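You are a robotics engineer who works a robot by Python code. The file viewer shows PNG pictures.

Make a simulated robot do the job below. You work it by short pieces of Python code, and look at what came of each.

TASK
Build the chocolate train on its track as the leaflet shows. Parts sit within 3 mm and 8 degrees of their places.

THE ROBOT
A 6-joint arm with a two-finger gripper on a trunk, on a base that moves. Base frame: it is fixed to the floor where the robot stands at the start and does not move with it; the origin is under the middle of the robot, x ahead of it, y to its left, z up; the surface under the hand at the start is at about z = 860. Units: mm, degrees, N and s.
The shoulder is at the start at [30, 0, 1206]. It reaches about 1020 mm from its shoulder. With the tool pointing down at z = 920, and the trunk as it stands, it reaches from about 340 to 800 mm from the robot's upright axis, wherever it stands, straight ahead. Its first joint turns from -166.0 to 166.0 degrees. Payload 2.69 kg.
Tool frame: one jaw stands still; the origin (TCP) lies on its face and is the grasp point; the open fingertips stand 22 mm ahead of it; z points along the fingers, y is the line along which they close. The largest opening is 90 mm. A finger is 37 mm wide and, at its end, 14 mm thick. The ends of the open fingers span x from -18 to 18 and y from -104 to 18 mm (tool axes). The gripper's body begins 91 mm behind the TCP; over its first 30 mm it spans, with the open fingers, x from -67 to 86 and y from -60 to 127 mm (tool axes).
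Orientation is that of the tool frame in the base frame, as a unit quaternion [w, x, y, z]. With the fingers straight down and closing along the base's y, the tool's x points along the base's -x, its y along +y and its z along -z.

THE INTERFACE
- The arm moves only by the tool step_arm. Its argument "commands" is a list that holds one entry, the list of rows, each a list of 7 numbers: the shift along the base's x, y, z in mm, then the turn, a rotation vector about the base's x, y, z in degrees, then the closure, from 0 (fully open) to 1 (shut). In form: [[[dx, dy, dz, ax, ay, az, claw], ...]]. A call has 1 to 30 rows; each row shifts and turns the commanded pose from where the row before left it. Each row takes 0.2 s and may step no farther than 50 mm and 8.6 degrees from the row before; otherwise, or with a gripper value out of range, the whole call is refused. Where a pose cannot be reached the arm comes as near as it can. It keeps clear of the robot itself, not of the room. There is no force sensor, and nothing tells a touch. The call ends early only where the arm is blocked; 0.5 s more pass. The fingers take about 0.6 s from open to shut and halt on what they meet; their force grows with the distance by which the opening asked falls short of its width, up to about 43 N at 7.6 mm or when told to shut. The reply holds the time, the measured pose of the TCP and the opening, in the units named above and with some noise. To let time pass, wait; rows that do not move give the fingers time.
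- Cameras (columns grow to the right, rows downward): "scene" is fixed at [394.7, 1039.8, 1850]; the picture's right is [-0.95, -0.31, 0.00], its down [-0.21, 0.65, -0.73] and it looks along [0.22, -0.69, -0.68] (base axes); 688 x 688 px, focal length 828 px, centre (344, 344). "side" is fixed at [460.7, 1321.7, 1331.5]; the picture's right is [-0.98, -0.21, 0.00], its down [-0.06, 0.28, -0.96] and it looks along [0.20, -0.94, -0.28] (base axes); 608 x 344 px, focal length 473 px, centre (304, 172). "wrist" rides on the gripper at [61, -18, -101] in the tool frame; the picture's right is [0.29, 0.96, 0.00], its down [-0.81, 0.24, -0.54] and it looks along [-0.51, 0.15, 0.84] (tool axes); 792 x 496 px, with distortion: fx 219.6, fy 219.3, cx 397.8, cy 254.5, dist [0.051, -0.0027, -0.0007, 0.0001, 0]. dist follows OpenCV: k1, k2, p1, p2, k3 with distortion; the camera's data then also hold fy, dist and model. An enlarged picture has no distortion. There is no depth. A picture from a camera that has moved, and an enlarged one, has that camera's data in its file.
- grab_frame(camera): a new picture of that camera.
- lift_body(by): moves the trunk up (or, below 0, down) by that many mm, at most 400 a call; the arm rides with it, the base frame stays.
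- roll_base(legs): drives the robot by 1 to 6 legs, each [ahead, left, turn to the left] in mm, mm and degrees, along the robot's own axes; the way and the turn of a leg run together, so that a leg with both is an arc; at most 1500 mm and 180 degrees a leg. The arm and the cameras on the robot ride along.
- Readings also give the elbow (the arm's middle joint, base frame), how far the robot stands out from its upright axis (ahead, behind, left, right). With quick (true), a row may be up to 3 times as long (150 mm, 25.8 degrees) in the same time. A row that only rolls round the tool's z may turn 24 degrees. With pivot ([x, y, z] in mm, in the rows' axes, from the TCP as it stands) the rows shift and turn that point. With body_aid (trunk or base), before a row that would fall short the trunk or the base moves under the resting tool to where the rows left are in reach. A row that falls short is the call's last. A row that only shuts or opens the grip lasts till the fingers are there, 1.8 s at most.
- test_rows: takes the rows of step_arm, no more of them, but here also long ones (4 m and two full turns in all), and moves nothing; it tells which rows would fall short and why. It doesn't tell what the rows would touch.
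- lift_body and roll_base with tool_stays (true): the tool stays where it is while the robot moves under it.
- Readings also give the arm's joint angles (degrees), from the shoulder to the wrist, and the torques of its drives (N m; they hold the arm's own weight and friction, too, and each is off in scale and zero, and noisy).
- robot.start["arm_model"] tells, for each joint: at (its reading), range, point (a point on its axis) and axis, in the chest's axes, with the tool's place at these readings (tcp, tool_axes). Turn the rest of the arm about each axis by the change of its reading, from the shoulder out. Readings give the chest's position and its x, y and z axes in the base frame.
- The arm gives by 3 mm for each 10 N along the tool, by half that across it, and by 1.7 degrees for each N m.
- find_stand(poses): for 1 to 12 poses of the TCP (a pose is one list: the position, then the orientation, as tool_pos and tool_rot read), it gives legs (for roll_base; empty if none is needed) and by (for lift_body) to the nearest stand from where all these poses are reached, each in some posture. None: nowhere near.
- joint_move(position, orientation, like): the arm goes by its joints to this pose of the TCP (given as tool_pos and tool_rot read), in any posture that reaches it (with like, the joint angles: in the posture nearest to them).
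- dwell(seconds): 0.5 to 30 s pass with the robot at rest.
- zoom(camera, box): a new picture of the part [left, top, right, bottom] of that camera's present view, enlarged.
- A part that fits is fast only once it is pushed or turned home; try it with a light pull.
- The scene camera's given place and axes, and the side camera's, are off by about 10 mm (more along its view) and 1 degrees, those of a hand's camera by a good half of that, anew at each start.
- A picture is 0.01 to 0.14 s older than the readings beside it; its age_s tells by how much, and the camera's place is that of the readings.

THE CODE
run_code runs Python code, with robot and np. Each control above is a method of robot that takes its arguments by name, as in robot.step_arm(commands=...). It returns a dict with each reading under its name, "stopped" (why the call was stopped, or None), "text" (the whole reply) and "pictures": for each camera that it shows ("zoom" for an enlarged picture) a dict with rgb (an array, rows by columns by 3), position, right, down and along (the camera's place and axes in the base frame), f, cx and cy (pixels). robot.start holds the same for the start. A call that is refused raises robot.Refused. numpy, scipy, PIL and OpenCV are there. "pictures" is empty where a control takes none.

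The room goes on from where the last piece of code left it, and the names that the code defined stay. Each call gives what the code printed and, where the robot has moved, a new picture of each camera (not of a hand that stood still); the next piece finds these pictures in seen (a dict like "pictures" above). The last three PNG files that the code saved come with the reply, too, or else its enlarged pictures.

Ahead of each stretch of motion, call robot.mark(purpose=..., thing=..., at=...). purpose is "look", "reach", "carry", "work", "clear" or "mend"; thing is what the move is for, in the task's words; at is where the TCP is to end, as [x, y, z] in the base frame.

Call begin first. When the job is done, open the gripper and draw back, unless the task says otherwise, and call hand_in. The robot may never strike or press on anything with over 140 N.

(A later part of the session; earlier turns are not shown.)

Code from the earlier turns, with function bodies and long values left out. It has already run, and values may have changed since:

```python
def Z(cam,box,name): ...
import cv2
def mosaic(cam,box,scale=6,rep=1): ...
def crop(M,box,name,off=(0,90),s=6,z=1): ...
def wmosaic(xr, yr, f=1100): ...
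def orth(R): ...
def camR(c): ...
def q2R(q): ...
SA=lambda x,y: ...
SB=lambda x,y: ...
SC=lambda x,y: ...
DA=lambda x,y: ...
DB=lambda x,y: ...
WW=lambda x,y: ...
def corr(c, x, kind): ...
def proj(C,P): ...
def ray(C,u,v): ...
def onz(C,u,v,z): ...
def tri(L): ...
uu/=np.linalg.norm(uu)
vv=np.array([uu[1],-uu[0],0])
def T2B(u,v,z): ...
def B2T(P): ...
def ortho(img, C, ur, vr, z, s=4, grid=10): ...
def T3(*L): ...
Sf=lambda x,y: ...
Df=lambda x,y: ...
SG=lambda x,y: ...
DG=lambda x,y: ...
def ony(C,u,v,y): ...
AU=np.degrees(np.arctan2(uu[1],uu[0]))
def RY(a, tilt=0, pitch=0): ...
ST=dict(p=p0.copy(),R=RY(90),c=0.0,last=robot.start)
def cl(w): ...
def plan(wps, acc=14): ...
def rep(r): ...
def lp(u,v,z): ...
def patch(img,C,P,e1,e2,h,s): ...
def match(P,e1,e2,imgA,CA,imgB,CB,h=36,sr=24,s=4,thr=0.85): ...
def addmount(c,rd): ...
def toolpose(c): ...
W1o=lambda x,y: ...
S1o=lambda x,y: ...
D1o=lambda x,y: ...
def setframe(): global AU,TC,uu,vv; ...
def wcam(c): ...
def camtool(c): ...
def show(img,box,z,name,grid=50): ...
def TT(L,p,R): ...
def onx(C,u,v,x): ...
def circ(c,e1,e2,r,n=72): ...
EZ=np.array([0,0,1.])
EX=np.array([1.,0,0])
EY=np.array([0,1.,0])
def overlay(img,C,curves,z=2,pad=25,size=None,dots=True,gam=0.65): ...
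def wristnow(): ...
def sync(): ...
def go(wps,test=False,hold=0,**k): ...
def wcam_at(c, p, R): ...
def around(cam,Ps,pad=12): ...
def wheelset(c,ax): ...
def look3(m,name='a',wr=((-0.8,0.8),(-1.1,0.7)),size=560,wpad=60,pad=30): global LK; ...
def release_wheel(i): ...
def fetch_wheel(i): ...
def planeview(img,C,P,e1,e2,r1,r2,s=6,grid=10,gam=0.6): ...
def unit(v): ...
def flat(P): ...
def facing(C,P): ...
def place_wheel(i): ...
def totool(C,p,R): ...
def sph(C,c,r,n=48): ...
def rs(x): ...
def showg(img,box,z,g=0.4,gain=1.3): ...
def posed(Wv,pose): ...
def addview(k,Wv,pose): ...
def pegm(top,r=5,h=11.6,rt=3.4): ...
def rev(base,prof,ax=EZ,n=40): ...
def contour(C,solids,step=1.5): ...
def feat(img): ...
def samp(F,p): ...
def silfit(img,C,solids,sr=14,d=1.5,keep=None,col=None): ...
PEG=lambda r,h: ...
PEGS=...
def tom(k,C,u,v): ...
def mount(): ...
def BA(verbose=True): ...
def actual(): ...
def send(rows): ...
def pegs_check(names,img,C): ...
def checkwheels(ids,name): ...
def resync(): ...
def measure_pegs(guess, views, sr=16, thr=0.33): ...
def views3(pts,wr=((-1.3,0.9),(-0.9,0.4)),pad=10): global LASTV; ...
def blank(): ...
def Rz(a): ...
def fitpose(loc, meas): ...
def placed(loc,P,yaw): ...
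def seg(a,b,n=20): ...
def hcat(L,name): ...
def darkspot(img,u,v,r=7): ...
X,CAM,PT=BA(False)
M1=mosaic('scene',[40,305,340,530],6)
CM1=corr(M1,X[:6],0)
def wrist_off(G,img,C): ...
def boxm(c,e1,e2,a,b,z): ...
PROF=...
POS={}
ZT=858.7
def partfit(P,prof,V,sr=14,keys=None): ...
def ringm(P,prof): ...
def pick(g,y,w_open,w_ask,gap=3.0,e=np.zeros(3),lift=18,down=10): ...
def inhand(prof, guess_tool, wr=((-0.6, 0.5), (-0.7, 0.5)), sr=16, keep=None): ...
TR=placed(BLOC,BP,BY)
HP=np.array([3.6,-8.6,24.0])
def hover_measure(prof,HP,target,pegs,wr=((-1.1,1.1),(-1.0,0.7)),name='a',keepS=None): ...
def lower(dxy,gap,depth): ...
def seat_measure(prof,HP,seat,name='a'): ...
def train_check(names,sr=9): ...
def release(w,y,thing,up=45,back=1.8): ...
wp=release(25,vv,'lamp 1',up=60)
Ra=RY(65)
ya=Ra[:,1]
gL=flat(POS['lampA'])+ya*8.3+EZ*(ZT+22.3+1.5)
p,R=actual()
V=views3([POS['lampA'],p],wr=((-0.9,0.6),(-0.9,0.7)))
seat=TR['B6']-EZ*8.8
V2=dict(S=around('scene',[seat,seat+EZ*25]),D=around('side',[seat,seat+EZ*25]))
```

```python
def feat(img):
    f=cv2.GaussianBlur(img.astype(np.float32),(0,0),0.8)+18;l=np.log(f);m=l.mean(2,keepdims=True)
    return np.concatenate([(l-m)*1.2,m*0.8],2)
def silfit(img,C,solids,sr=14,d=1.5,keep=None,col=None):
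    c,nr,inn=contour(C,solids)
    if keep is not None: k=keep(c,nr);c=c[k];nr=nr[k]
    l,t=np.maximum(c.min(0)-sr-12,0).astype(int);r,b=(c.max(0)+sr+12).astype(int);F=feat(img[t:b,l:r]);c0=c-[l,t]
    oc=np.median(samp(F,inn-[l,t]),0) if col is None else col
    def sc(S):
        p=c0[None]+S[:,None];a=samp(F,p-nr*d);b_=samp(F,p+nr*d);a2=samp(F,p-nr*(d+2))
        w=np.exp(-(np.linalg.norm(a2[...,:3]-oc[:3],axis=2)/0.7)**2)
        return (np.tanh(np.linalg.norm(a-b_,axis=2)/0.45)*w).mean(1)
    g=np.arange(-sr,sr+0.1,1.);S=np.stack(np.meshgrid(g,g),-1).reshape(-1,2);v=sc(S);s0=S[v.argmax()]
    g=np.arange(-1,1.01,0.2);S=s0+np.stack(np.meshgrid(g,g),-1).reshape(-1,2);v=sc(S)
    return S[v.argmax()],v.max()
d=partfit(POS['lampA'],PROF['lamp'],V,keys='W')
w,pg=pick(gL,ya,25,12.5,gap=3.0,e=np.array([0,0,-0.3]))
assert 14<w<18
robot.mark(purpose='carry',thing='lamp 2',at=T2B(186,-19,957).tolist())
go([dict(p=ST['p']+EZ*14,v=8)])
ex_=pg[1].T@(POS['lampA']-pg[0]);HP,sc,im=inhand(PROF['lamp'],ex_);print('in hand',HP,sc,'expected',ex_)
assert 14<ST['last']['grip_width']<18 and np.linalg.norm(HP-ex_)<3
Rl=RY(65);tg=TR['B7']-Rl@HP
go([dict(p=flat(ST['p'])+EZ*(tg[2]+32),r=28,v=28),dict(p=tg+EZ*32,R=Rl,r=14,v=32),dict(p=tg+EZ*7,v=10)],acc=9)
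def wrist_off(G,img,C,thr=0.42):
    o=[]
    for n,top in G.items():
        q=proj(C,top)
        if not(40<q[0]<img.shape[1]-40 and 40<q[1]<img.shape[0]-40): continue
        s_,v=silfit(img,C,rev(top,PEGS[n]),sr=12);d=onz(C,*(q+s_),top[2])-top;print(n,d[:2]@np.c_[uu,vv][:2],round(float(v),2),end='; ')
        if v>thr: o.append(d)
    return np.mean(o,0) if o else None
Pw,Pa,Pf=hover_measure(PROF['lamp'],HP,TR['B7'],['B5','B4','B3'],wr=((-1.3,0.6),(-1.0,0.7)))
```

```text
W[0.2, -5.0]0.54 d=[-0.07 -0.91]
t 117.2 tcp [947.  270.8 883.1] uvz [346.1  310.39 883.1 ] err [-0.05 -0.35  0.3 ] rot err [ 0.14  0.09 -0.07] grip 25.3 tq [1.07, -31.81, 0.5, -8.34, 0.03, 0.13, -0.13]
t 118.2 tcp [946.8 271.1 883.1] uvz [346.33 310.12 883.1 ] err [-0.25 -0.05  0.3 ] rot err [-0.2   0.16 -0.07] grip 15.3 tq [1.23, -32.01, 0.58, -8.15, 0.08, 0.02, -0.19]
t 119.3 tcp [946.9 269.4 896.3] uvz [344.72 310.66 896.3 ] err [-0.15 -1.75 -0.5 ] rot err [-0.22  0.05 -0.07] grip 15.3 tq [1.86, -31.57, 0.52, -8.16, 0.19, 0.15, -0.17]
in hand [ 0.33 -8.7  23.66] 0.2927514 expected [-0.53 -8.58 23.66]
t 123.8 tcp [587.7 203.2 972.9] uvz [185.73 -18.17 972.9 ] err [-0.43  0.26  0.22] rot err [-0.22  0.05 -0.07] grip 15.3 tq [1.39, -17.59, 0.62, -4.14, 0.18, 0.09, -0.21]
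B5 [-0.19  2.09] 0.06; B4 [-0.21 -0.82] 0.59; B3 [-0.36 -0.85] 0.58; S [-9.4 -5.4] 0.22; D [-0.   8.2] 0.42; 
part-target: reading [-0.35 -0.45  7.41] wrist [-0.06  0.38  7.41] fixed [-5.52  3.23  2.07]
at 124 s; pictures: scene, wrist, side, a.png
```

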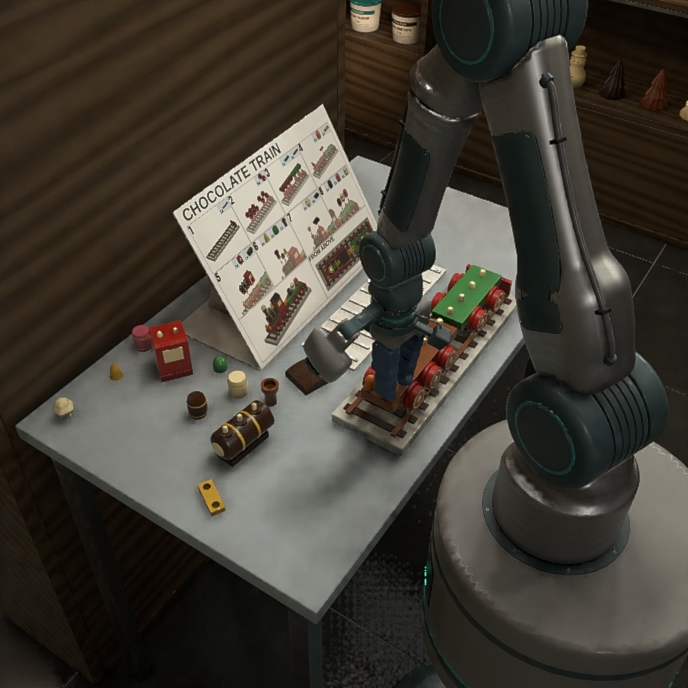

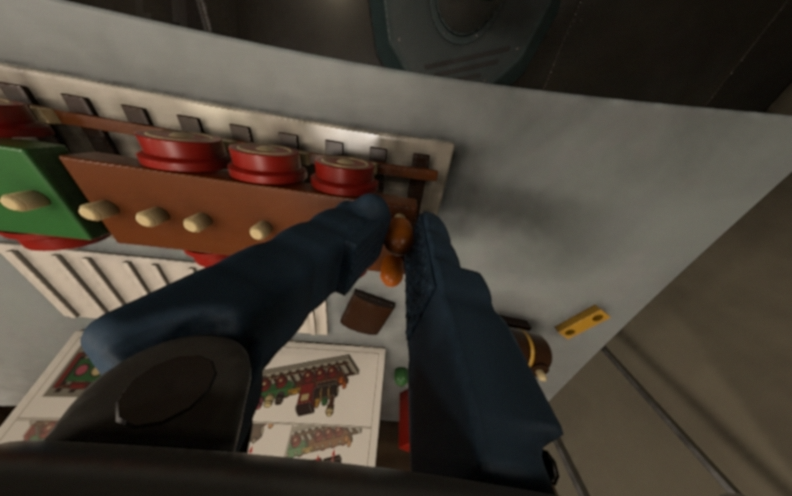

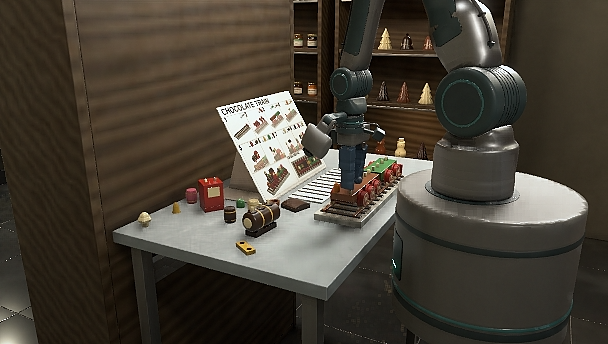

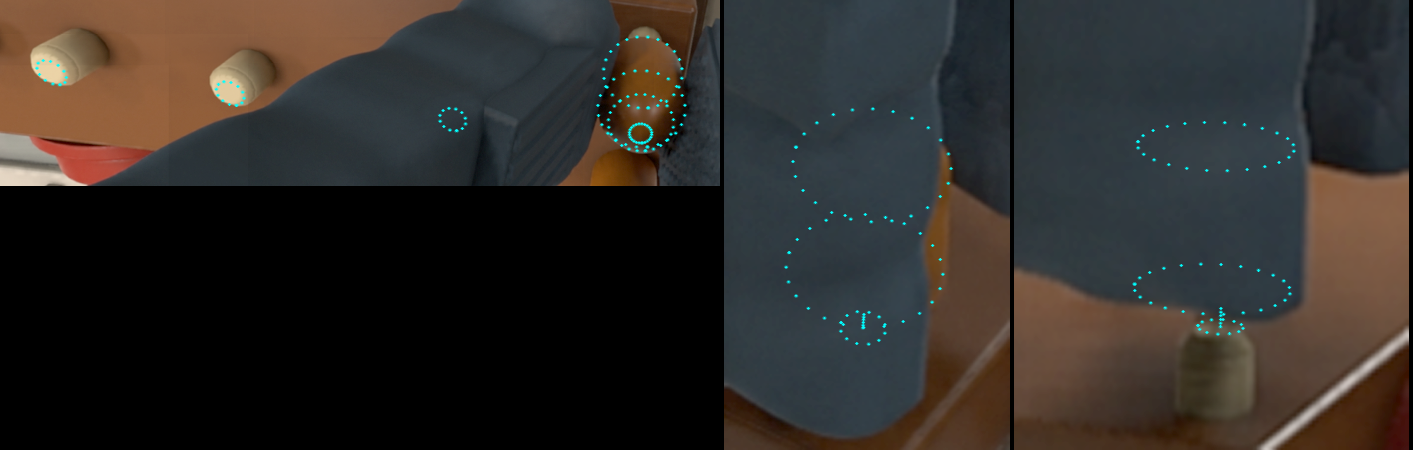

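```python
lower(uu*0.3-vv*0.1,7.4,8.5)
p,R=actual();print('part-seat',(p+R@HP-(TR['B7']-EZ*8.8))@np.c_[uu,vv,EZ]);assert abs((p+R@HP-(TR['B7']-EZ*8.8))[2])<1.6
wp=release(24,Rl[:,1],'lamp 2',up=60)
KC=(PT['K1']+PT['K2'])/2;ku=unit(flat(PT['K2']-PT['K1']));AK=np.degrees(np.arctan2(ku[1],ku[0]));kv=np.array([ku[1],-ku[0],0])
Rk=RY(AK-90,-5.5);gK=flat(KC)+kv*11+EZ*KC[2]-Rk@np.array([0,0,13.1]);print(AK,B2T(KC),B2T(gK))
robot.mark(purpose='reach',thing='coupling bar',at=gK.tolist())
go(wp+[dict(p=gK+kv*3+EZ*125,R=Rk,c=cl(28),r=45),dict(p=gK+kv*3+EZ*20,v=25)])
p,R=actual();print('off',(p-(gK+kv*3+EZ*20))@np.c_[ku,kv,EZ])
def kmodel(c,e1,e2,e3=EZ):
    Q=[c+e1*x+e2*y for x,y in[(-28,-11),(28,-11),(28,11),(-28,11),(-28,-11)]]
    return [seg(Q[i],Q[i+1],14) for i in range(4)]+[circ(c+e1*s*17.85,e1,e2,6.2,20) for s in(-1,1)]+[seg(q,q-e3*9.6,4) for q in Q[:4]]
V=views3([KC,p],wr=((-0.7,0.6),(-0.9,0.5)))
seat=TR['B7']-EZ*8.8;V2=dict(S=around('scene',[seat,seat+EZ*25]),D=around('side',[seat,seat+EZ*25]));partfit(seat,PROF['lamp'],V2,sr=8)
hcat([overlay(*V['W'],kmodel(KC,ku,kv),size=520,pad=80),overlay(M1['rgb'],CM1,kmodel(KC,ku,kv),size=520),overlay(*V2['S'],ringm(seat,PROF['lamp']),size=400,pad=45)],'a')
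```

```text
t 125.0 tcp [587.5 201.8 956.2] uvz [184.33 -17.99 956.2 ] err [-0.62 -1.45 -0.58] rot err [-0.2   0.16 -0.07] grip 15.3 tq [2.22, -19.29, 0.45, -3.71, 0.18, 0.06, -0.22]
part-seat [-1.02 -0.13 -0.68]
t 126.0 tcp [587.5 202.4 955.8] uvz [184.91 -18.15 955.8 ] err [-0.62 -0.85 -0.98] rot err [-0.11  0.02 -0.18] grip 24.6 tq [1.88, -19.04, 0.39, -3.72, 0.1, 0.12, -0.22]
134.88942398398376 [435.96 125.76 868.53] [444.42 130.59 881.57]
t 129.7 tcp [800.2 415.2 900.8] uvz [446.45 130.58 900.8 ] err [-1.6  -0.15 -0.77] rot err [ 0.03  0.17 -0.1 ] grip 27.1 tq [2.1, -25.73, 0.55, -4.87, 0.16, -0.07, -0.25]
off [ 0.9  -0.28 -0.42]
 S[3.0, 1.8]0.64 d=[ 0.11 -0.95] D[2.0, 1.8]0.69 d=[ 1.79 -1.62]
at 130 s; pictures: scene, wrist, side, a.png
```

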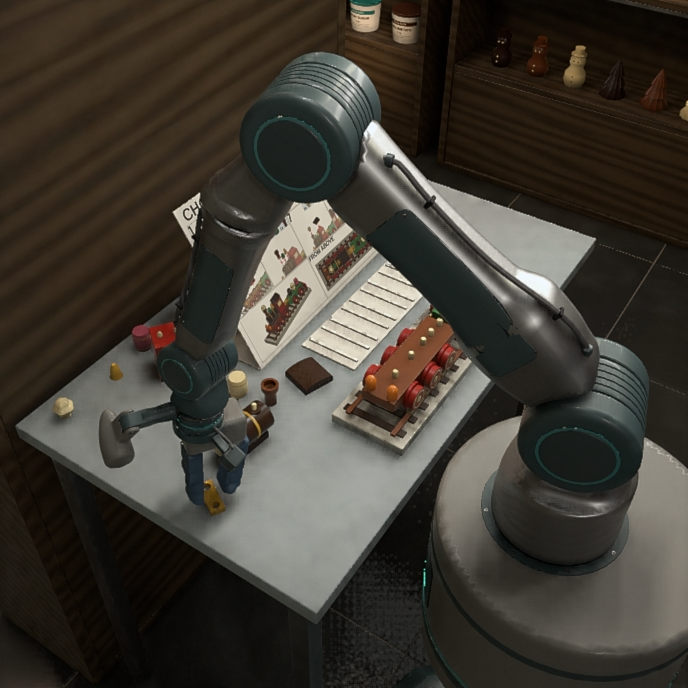

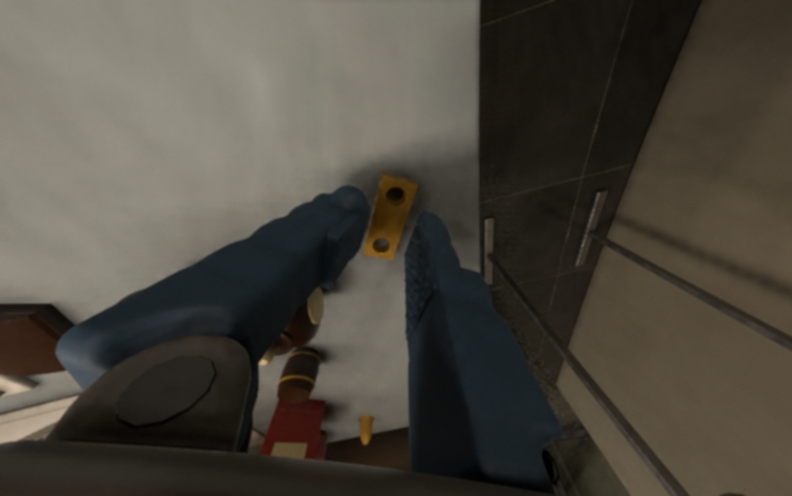

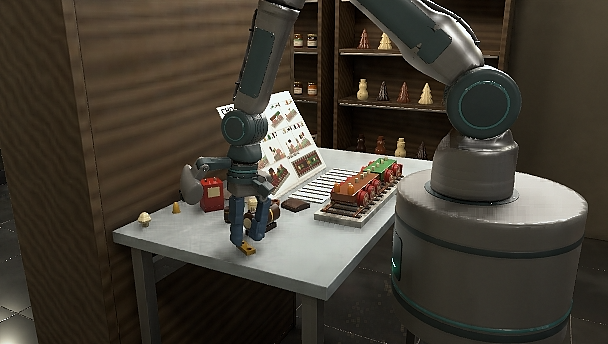

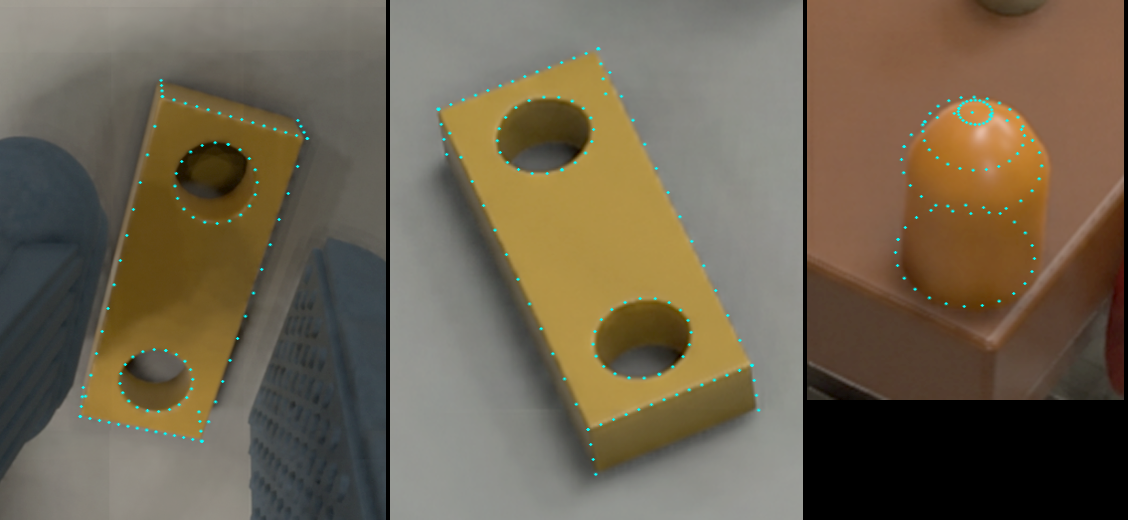

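```python
w,pg=pick(gK,kv,27,18,gap=2.5,e=np.array([-0.5,0,-0.2]),down=7)
assert 19.5<w<23
robot.mark(purpose='carry',thing='coupling bar',at=T2B(-27.5,11,956).tolist())
go([dict(p=ST['p']+EZ*14,v=7)])
p,R=actual();KT=pg[1].T@(KC-pg[0]);KE=pg[1].T@np.c_[ku,kv,EZ];print(KT)
c=p+R@KT;E=R@KE;m=kmodel(c,E[:,0],E[:,1],E[:,2])
V=views3([c+ku*30,c-ku*30],wr=((-0.7,0.6),(-0.9,0.5)))
hcat([overlay(*V['W'],m,size=560,pad=60),overlay(*V['S'],m,size=480),overlay(*V['D'],m,size=400)],'a')
```

```text
t 131.0 tcp [799.9 414.4 883.4] uvz [445.6  130.51 883.4 ] err [-0.63  0.81  1.63] rot err [ 0.14  0.12 -0.1 ] grip 27.1 tq [2.48, -25.44, 0.6, -4.76, 0.15, -0.06, -0.24]
t 131.8 tcp [799.6 414.9 883.4] uvz [446.   130.08 883.4 ] err [-0.93  1.31  1.63] rot err [ 0.08  0.27 -0.1 ] grip 20.7 tq [2.07, -24.89, 0.51, -5.07, 0.06, 0.07, -0.18]
t 132.7 tcp [799.2 413.6 896.1] uvz [444.64 130.04 896.1 ] err [-1.33  0.01  0.33] rot err [ 0.03  0.17 -0.1 ] grip 20.7 tq [1.26, -24.78, 0.6, -5.69, 0.13, 0.07, -0.19]
[ -1.36 -12.62  13.22]
at 133 s; pictures: scene, wrist, side, a.png
```

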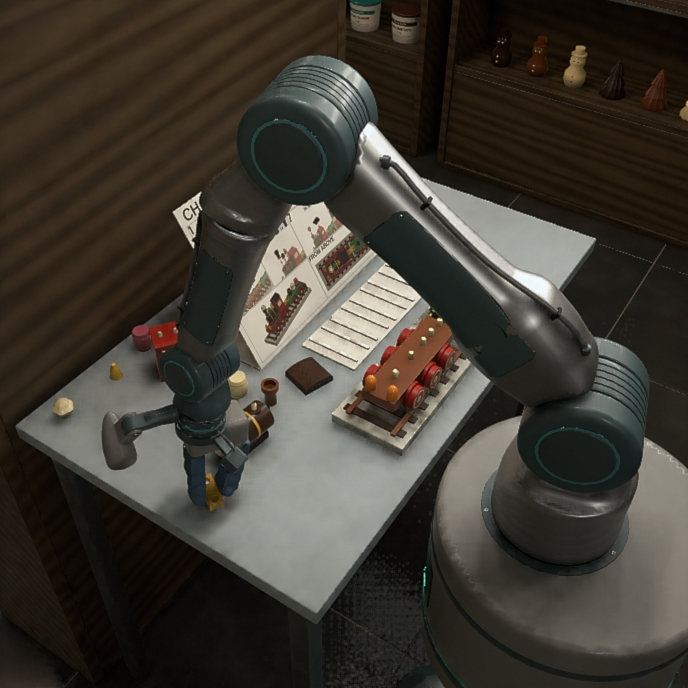

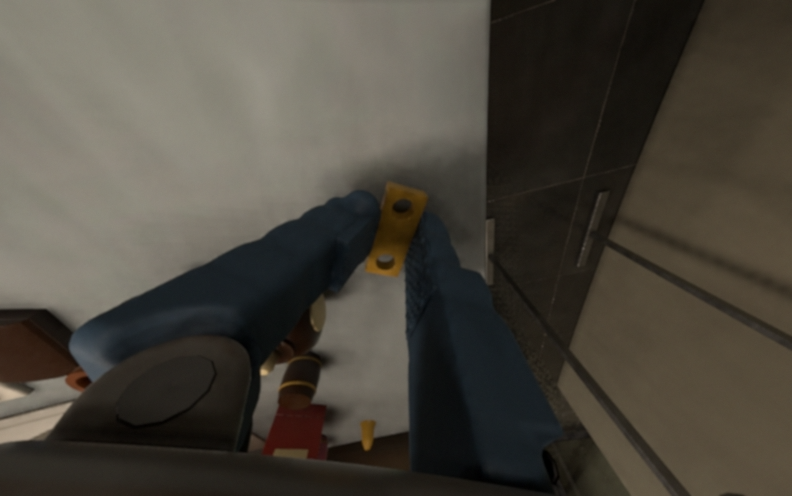

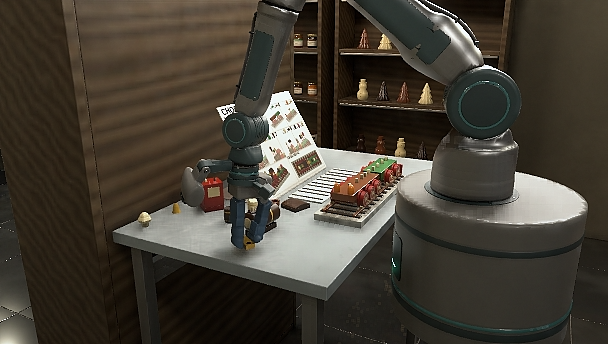

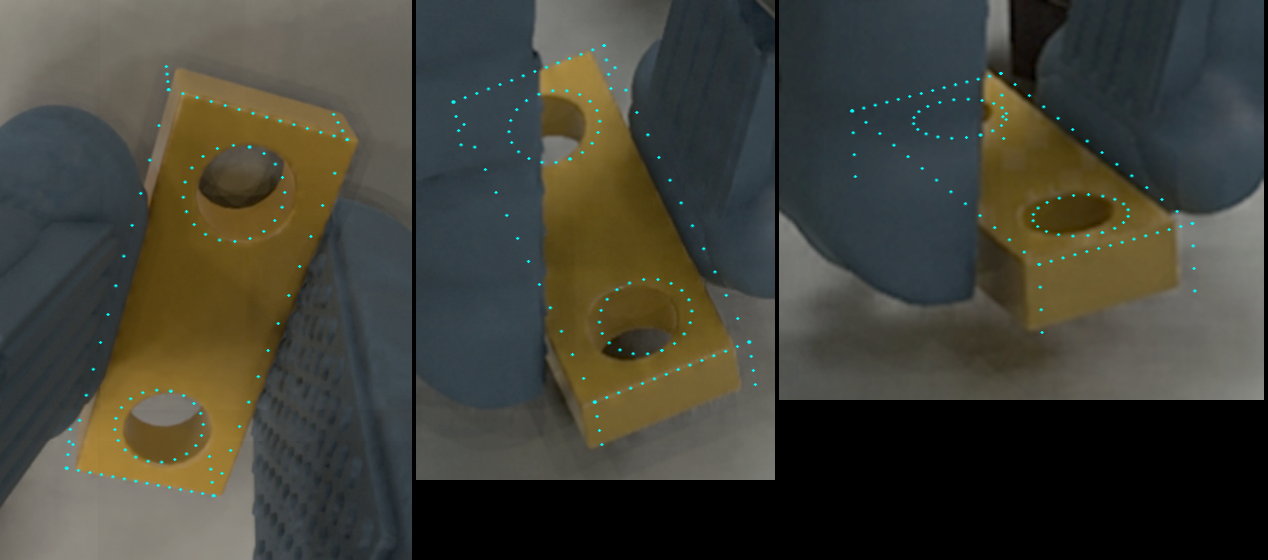

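```python
KT=KT+np.array([-0.1,1.45,0])
KS=flat(TR['B1']+TR['G4'])/2;ks=unit(flat(TR['B1']-TR['G4']));dy=np.degrees(np.arctan2(ks[1],ks[0]))-AK
Rt=Rz(dy)@ST['R'];tg=lambda z:KS+EZ*z-Rt@KT
go([dict(p=flat(ST['p'])+EZ*tg(990)[2],r=28,v=24),dict(p=T2B(230,75,tg(990)[2]),R=Rz(dy*0.45)@ST['R'],r=80,v=34),dict(p=tg(988),R=Rt,r=16,v=34),dict(p=tg(959.5),v=10)],acc=8)
p,R=actual();c=p+R@KT;E=R@KE;print('by reading',(c-KS)@np.c_[uu,vv,EZ])
m=kmodel(c,E[:,0],E[:,1],E[:,2])+[circ(TR[n],EX,EY,3.4,16) for n in('B1','G4')]
V=views3([c+uu*40,c-uu*40,c-EZ*25],wr=((-0.7,0.6),(-1.1,0.7)))
d=wrist_off({n:TR[n] for n in ['B2','B3','G3','G2']},*V['W']);print(d@np.c_[uu,vv,EZ] if d is not None else None)
hcat([overlay(*V['W'],m,size=620,pad=60),overlay(*V['S'],m,size=520),overlay(*V['D'],m,size=420)],'a')
```

```text
t 138.0 tcp [557.6  -9.7 973.9] uvz [-27.53   9.21 973.9 ] err [-0.5  -1.26  0.17] rot err [-0.18 -0.05 -0.29] grip 20.7 tq [1.43, -23.67, 0.53, -6.8, 0.08, -0.04, -0.18]
by reading [ -0.89  -0.3  959.85]
B2 [-0.12 -0.37] 0.46; B3 [-0.12 -0.5 ] 0.43; G3 [ 0.1  -0.29] 0.53; G2 [-0.11 -0.24] 0.57; [-0.06 -0.35  0.  ]
at 138 s; pictures: scene, wrist, side, a.png
```

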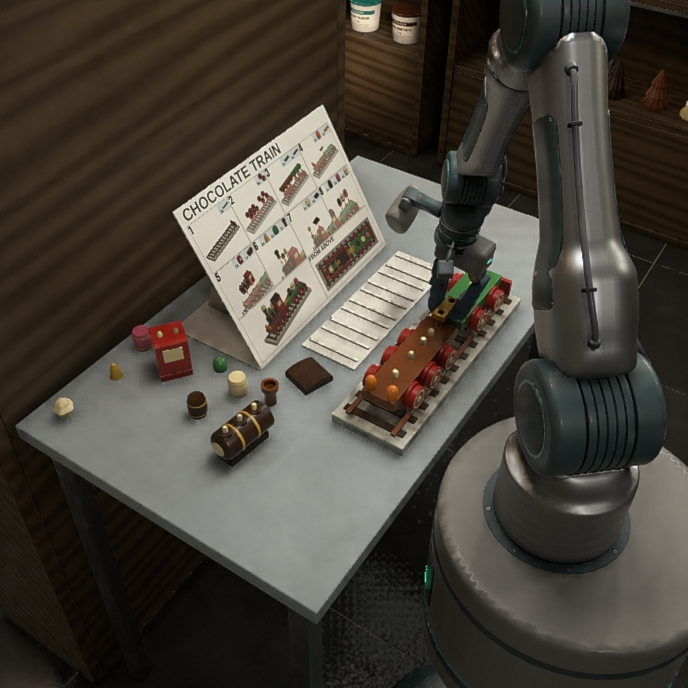

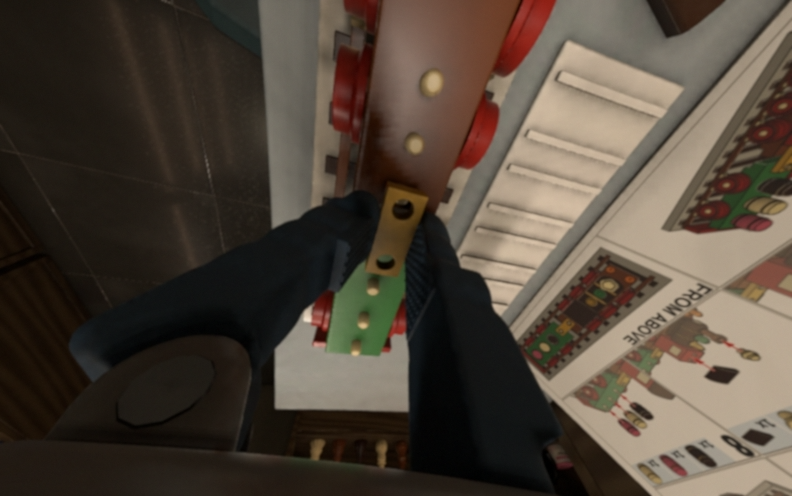

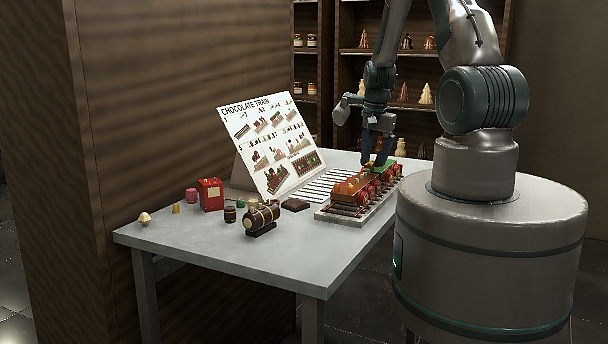

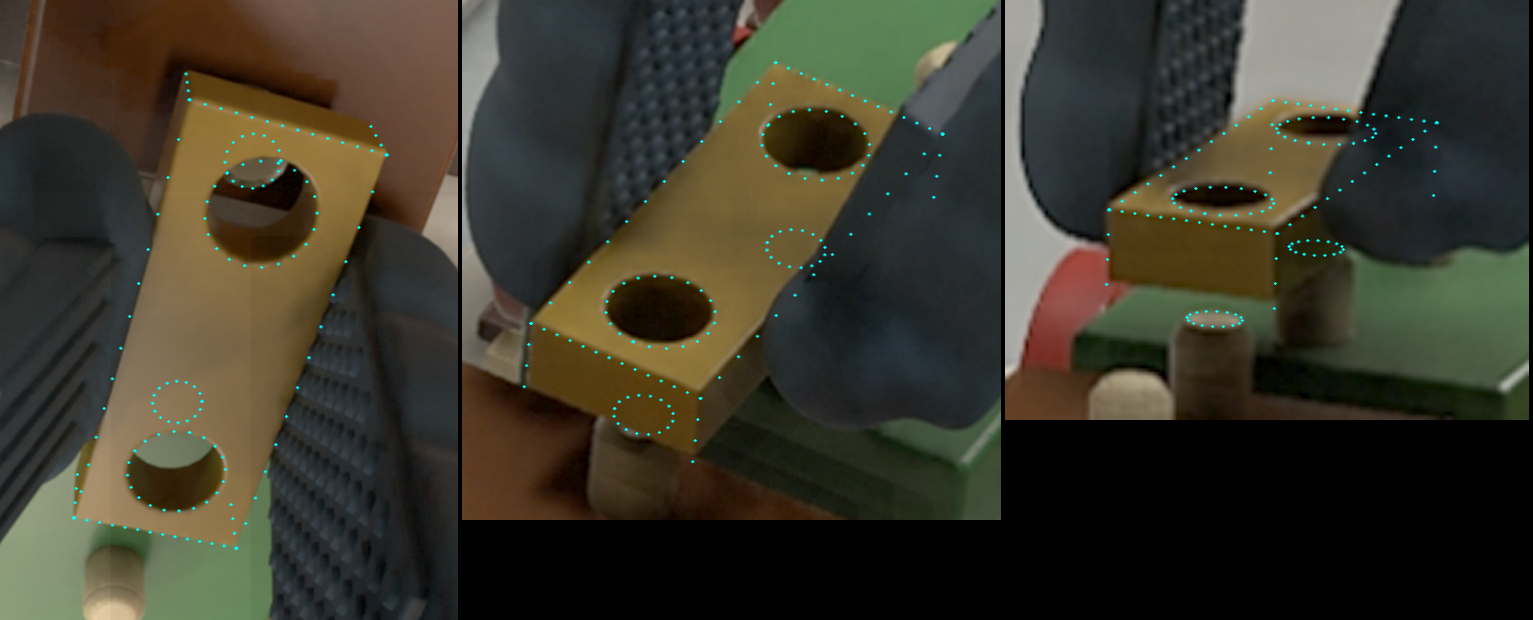

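```python
lower(uu*0.7,6.3,11.1)
p,R=actual();c=p+R@KT;print('seat',(c-KS)@np.c_[uu,vv,EZ]);assert c[2]<944.3
wp=release(28,Rt[:,1]*[1,1,0],'coupling bar',up=70,back=1.5)
CC=(PT['C1']+PT['C2'])/2;cu=unit(flat(PT['C1']-PT['C2']));AC=np.degrees(np.arctan2(cu[1],cu[0]));cv_=np.array([cu[1],-cu[0],0])
def cabm(c,e1,e2):
    Q=[c+e1*x+e2*y-EZ*7.5 for x,y in[(-26.5,-26.5),(26.5,-26.5),(26.5,26.5),(-26.5,26.5),(-26.5,-26.5)]]
    return [seg(Q[i],Q[i+1],14) for i in range(4)]+[seg(q,q-EZ*78.6,14) for q in Q[:4]]+[seg(Q[i]-EZ*78.6,Q[i+1]-EZ*78.6,10) for i in range(4)]+[circ(c+e1*s*13.1,EX,EY,2.4,10) for s in(-1,1)]
Rc=RY(AC+90);yc=Rc[:,1];gC=flat(CC)+yc*26.5+EZ*(CC[2]-7.5-3);print(AC,B2T(CC),B2T(gC))
robot.mark(purpose='reach',thing='cab',at=gC.tolist())
wp+=[dict(p=T2B(255,150,1030),R=RY(AC+45),c=cl(62),r=90),dict(p=gC+yc*4+EZ*85,R=Rc,r=35),dict(p=gC+yc*4+EZ*40,v=22)]
print(len(plan(wp)));go(wp)
p,R=actual();print('off',(p-(gC+yc*4+EZ*40))@np.c_[cu,yc,EZ])
V=views3([CC,p],wr=((-0.9,0.7),(-1.0,0.6)));d=wrist_off({n:PT[n] for n in ['C1','C2']},*V['W']);print(d)
c=KS+EZ*942;m=kmodel(c,ks,np.array([ks[1],-ks[0],0]));D=around('side',[c+uu*40,c-uu*40])
hcat([overlay(*V['W'],cabm(CC,cu,cv_),size=560,pad=60),overlay(M1['rgb'],CM1,cabm(CC,cu,cv_),size=560),overlay(*D,m,size=330)],'a')
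```

```text
t 139.4 tcp [557.2  -7.9 957.1] uvz [-25.9    8.34 957.1 ] err [-1.09 -0.13  0.77] rot err [-0.11 -0.14 -0.2 ] grip 20.7 tq [1.53, -24.41, 0.51, -5.99, 0.21, 0.06, -0.21]
seat [  0.6   -0.96 942.54]
t 140.3 tcp [559.   -7.8 956.1] uvz [-25.33  10.05 956.1 ] err [ 0.71 -0.03 -0.23] rot err [-0.02 -0.07 -0.19] grip 27.9 tq [1.7, -24.06, 0.62, -6.47, 0.15, 0.02, -0.23]
38.8716443823009 [262.1  354.2  944.88] [277.59 332.7  934.38]
26
t 145.9 tcp [947.2 201.6 974.3] uvz [279.42 328.91 974.3 ] err [-0.65 -0.35 -0.08] rot err [-0.18  0.18  0.14] grip 62.0 tq [2.16, -30.65, 0.66, -9.55, 0.15, 0.07, -0.17]
off [-1.37  0.73  0.45]
C1 [-0.39  0.14] 0.83; C2 [-0.45  0.1 ] 0.75; [ 0.01 -0.44  0.  ]
at 146 s; pictures: scene, wrist, side, a.png
```

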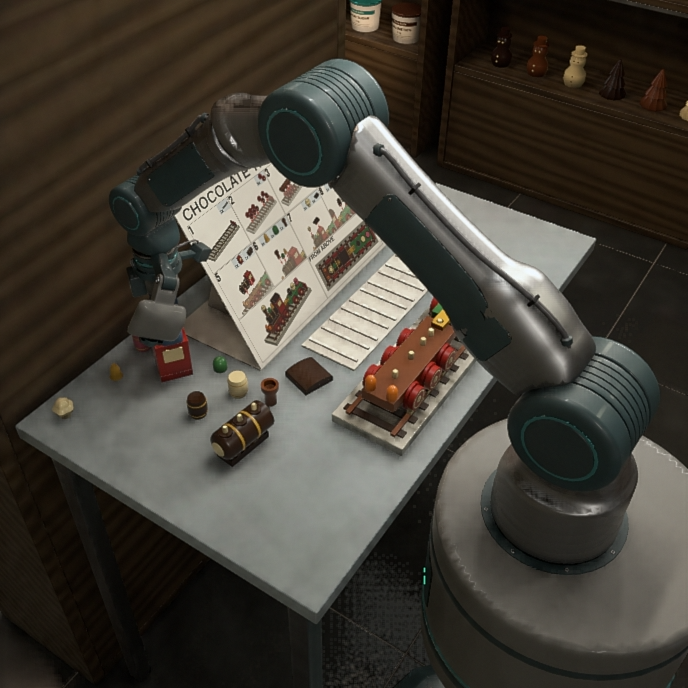

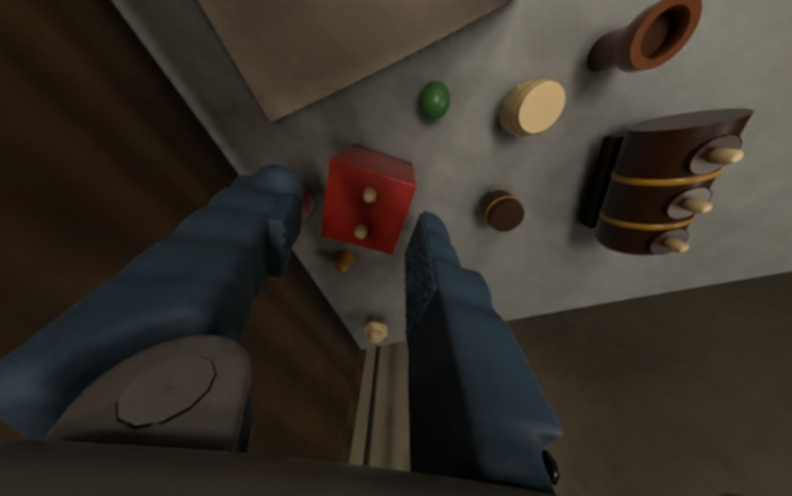

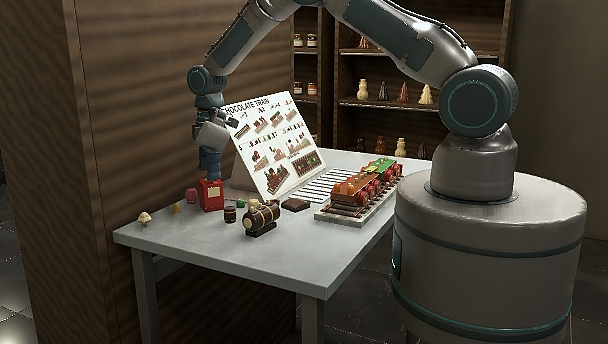

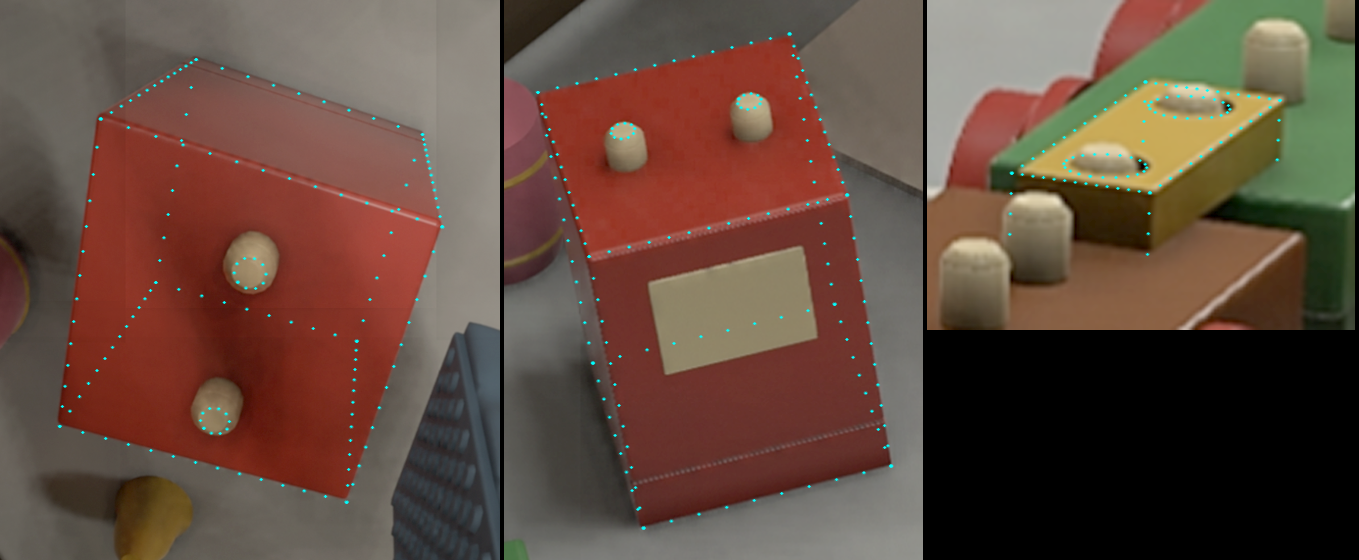

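```python
w,pg=pick(gC,yc,62,44,gap=3.2,e=-cu*0.8+yc*0.4,down=14)
assert 50<w<55
robot.mark(purpose='carry',thing='cab',at=T2B(33.3,-26.8,1009).tolist())
go([dict(p=ST['p']+EZ*16,v=8)])
p,R=actual();CT_=pg[1].T@(CC-pg[0]);CE=pg[1].T@np.c_[cu,cv_,EZ]
Wv=wmosaic((-0.9,0.6),(-0.9,0.6),900);Ct=camtool(Wv);o={}
for n,s in(('C1',1),('C2',-1)):
    top=CT_+CE[:,0]*s*13.1;s_,v=silfit(Wv['rgb'],Ct,rev(top,PEGS[n],CE[:,2]),sr=22);o[n]=onz(Ct,*(proj(Ct,top)+s_),top[2]);print(n,o[n],top,v)
CT_=(o['C1']+o['C2'])/2;e1=unit(o['C1']-o['C2']);print(CT_,e1,CE[:,0])
c=p+R@CT_;m=cabm(c,R@e1,np.cross(R@e1,EZ));D=around('side',np.vstack(m));S=around('scene',np.vstack(m))
hcat([overlay(Wv['rgb'],wcam_at(Wv,p,R),m,size=520,pad=40),overlay(*S,m,size=520),overlay(*D,m,size=520)],'a')
```

```text
t 147.6 tcp [949.1 198.2 934. ] uvz [276.65 331.65 934.  ] err [-1.82 -1.21 -0.38] rot err [-0.    0.   -0.08] grip 62.0 tq [1.78, -31.69, 0.76, -9.57, 0.09, 0.08, -0.23]
t 148.6 tcp [949.7 199.1 935.4] uvz [277.67 331.99 935.4 ] err [-1.22 -0.31  1.02] rot err [ 0.07  0.15 -0.08] grip 53.4 tq [2.21, -30.48, 0.34, -8.32, 0.06, 0.32, -0.23]
t 149.6 tcp [950.6 199.3 949.8] uvz [278.11 332.8  949.8 ] err [-0.32 -0.11 -0.58] rot err [ 0.03  0.25 -0.19] grip 53.4 tq [1.83, -31.5, 0.75, -9.72, 0.15, 0.15, -0.23]
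C1 [-13.33 -27.19  -9.66] [-13.43 -26.91  -9.66] 0.8468139
C2 [ 12.78 -27.23  -9.63] [ 12.77 -26.95  -9.63] 0.7105231
[ -0.27 -27.21  -9.65] [-1.  0. -0.] [-1.  0. -0.]
at 150 s; pictures: scene, wrist, side, a.png
```

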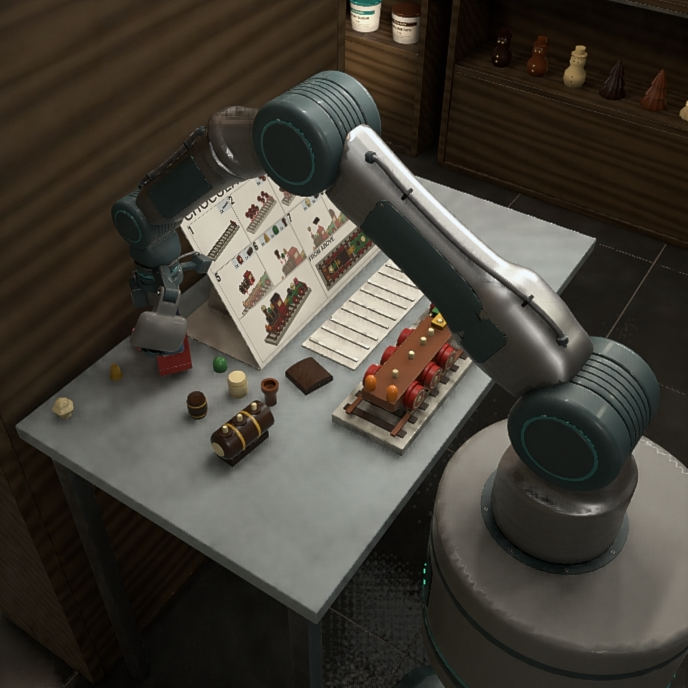

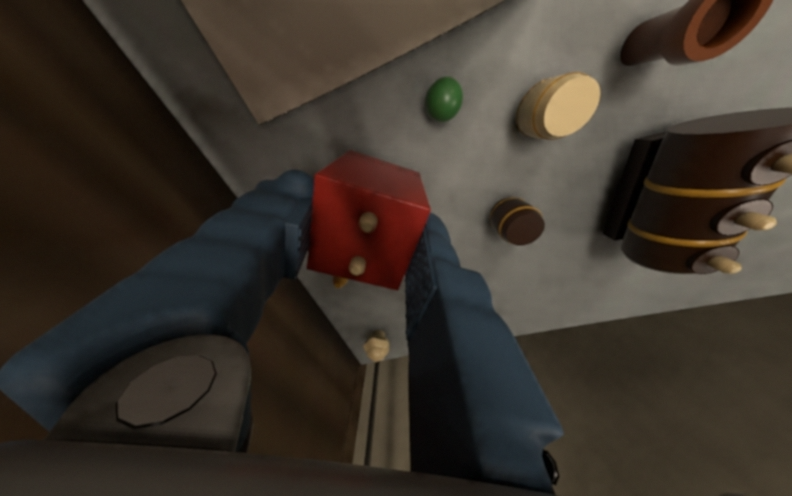

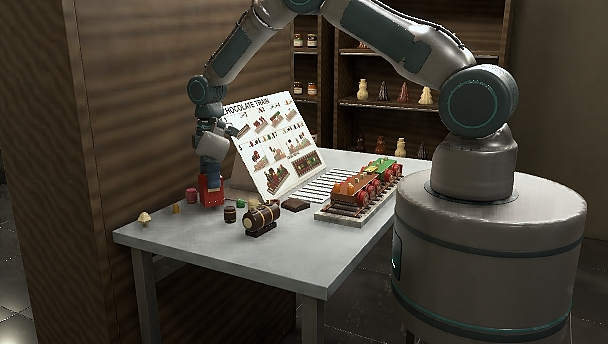

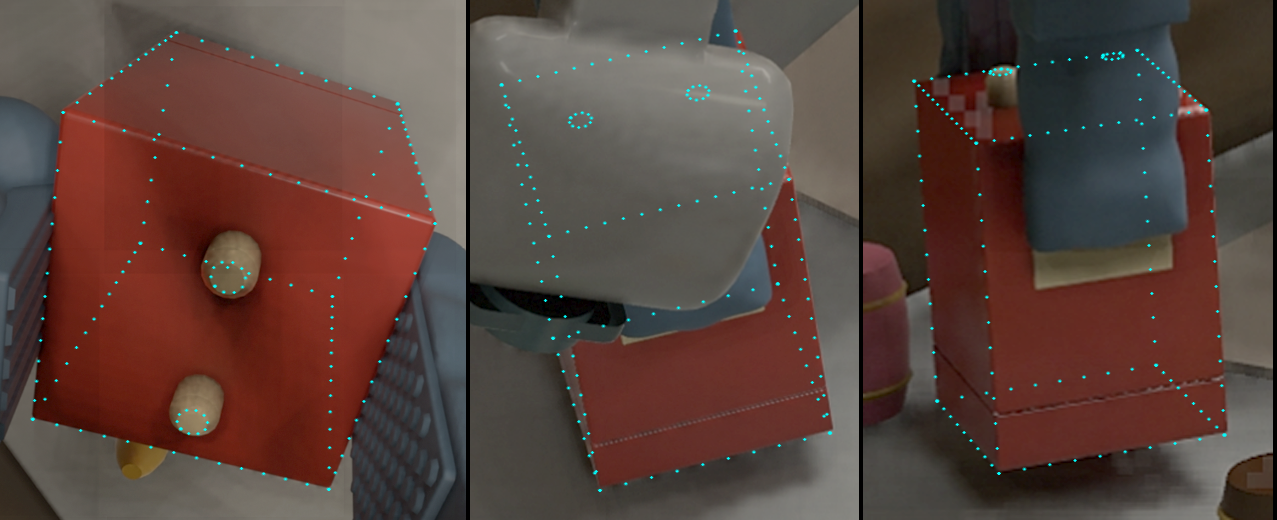

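```python
CS_=flat(TR['B2']+TR['B3'])/2;Rt=RY(AU+90);tg=lambda z:CS_+EZ*z-Rt@CT_
wp=[dict(p=flat(ST['p'])+EZ*tg(1052)[2]-vv*12,r=35,v=24),dict(p=T2B(235,130,tg(1058)[2]),R=RY(AC+90+15),r=80,v=32),dict(p=tg(1058),R=Rt,r=14,v=32),dict(p=tg(1036),v=10)]
print(len(plan(wp,acc=8)));go(wp,acc=8)
p,R=actual();c=p+R@CT_;print('by reading',(c-CS_)@np.c_[uu,vv,EZ])
m=cabm(c,uu,vv)+[circ(TR[n],EX,EY,3.4,16) for n in('B2','B3')]
V=views3(np.vstack(m),wr=((-0.9,0.7),(-1.1,0.8)))
mp_=measure_pegs({'C1':c+uu*13.1,'C2':c-uu*13.1},V,sr=8,thr=0.4)
d=wrist_off({n:TR[n] for n in ['G3','G2']},*V['W']);print(d@np.c_[uu,vv,EZ] if d is not None else None)
hcat([overlay(*V['S'],m,size=640),overlay(*V['D'],m,size=640)],'a')
```

```text
22
t 154.5 tcp [ 536.8   59.4 1025.5] uvz [  33.59  -29.16 1025.5 ] err [-1.44  0.99 -0.85] rot err [ 0.09  0.07 -0.17] grip 53.4 tq [2.15, -19.79, 0.81, -7.29, 0.15, 0.08, -0.22]
by reading [   0.14   -0.81 1035.61]
C1  W[-0.2, -0.6]0.81 S[6.4, -2.4]0.63 D[2.6, -1.8]0.65 -> [  45.56   -1.78 1036.34] res 6.0
C2  W[-0.2, 0.2]0.88 S[6.2, -1.6]0.65 D[2.4, -1.4]0.79 -> [  19.72   -1.85 1036.28] res 7.2
None
at 155 s; pictures: scene, wrist, side, a.png
```

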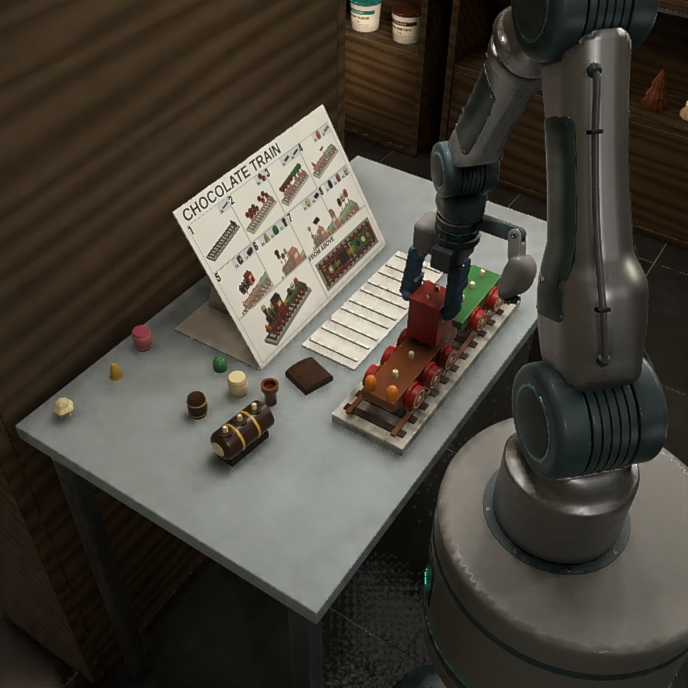

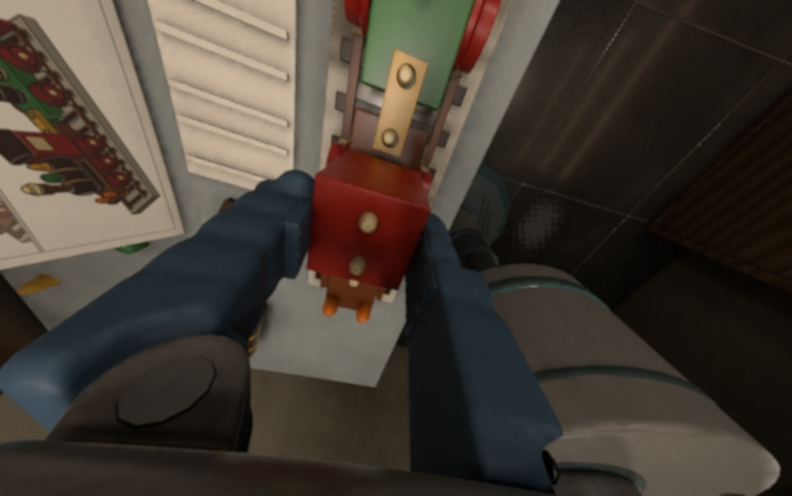

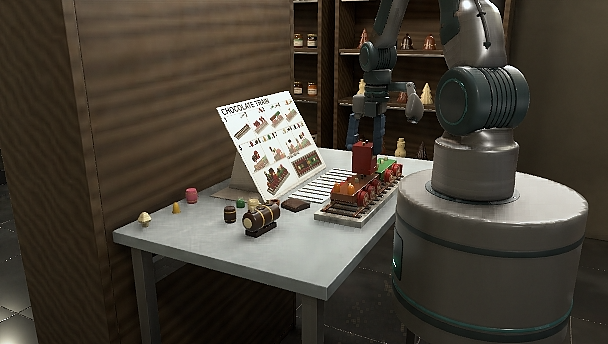

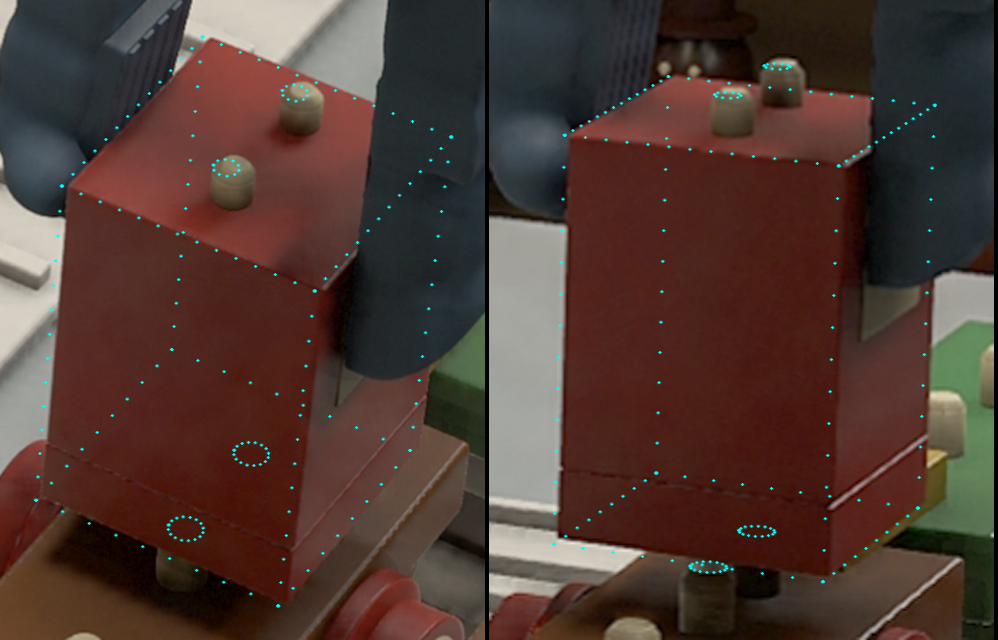

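```python
V2={k:V[k] for k in 'SD'};mp_=measure_pegs({'C1':c+uu*13.1,'C2':c-uu*13.1},V2,sr=8,thr=0.4)
cf=(mp_['C1']+mp_['C2'])/2;dd=flat(CS_-cf);print(dd@np.c_[uu,vv],cf[2])
lower(dd*0.8,cf[2]-1030.9,11.9)
p,R=actual();c=CS_+EZ*1019.3;m=cabm(c,uu,vv)
V=dict(S=around('scene',np.vstack(m)),D=around('side',np.vstack(m)))
mp_=measure_pegs({'C1':c+uu*13.1,'C2':c-uu*13.1},V,sr=8,thr=0.4)
hcat([overlay(*V['S'],m,size=500),overlay(*V['D'],m,size=500)],'a')
```

```text
C1  S[6.4, -2.4]0.63 D[2.6, -1.8]0.65 -> [  45.57   -2.16 1036.31] res 0.8
C2  S[6.2, -1.6]0.65 D[2.4, -1.4]0.79 -> [  19.5    -2.18 1036.16] res 0.9
[0.75 1.88] 1036.238612938321
t 155.9 tcp [ 538.7   58.  1009.3] uvz [  32.74  -26.95 1009.3 ] err [-1.15 -0.59  0.19] rot err [ 0.18  0.14 -0.17] grip 53.4 tq [1.91, -20.76, 0.86, -7.19, 0.11, 0.16, -0.2]
C1  S[5.0, -1.2]0.73 D[2.2, 0.4]0.61 -> [  44.68   -0.8  1018.78] res 0.2
C2  S[5.0, -0.4]0.69 D[2.2, 0.8]0.79 -> [  18.55   -0.87 1018.61] res 0.3
at 156 s; pictures: scene, wrist, side, a.png
```

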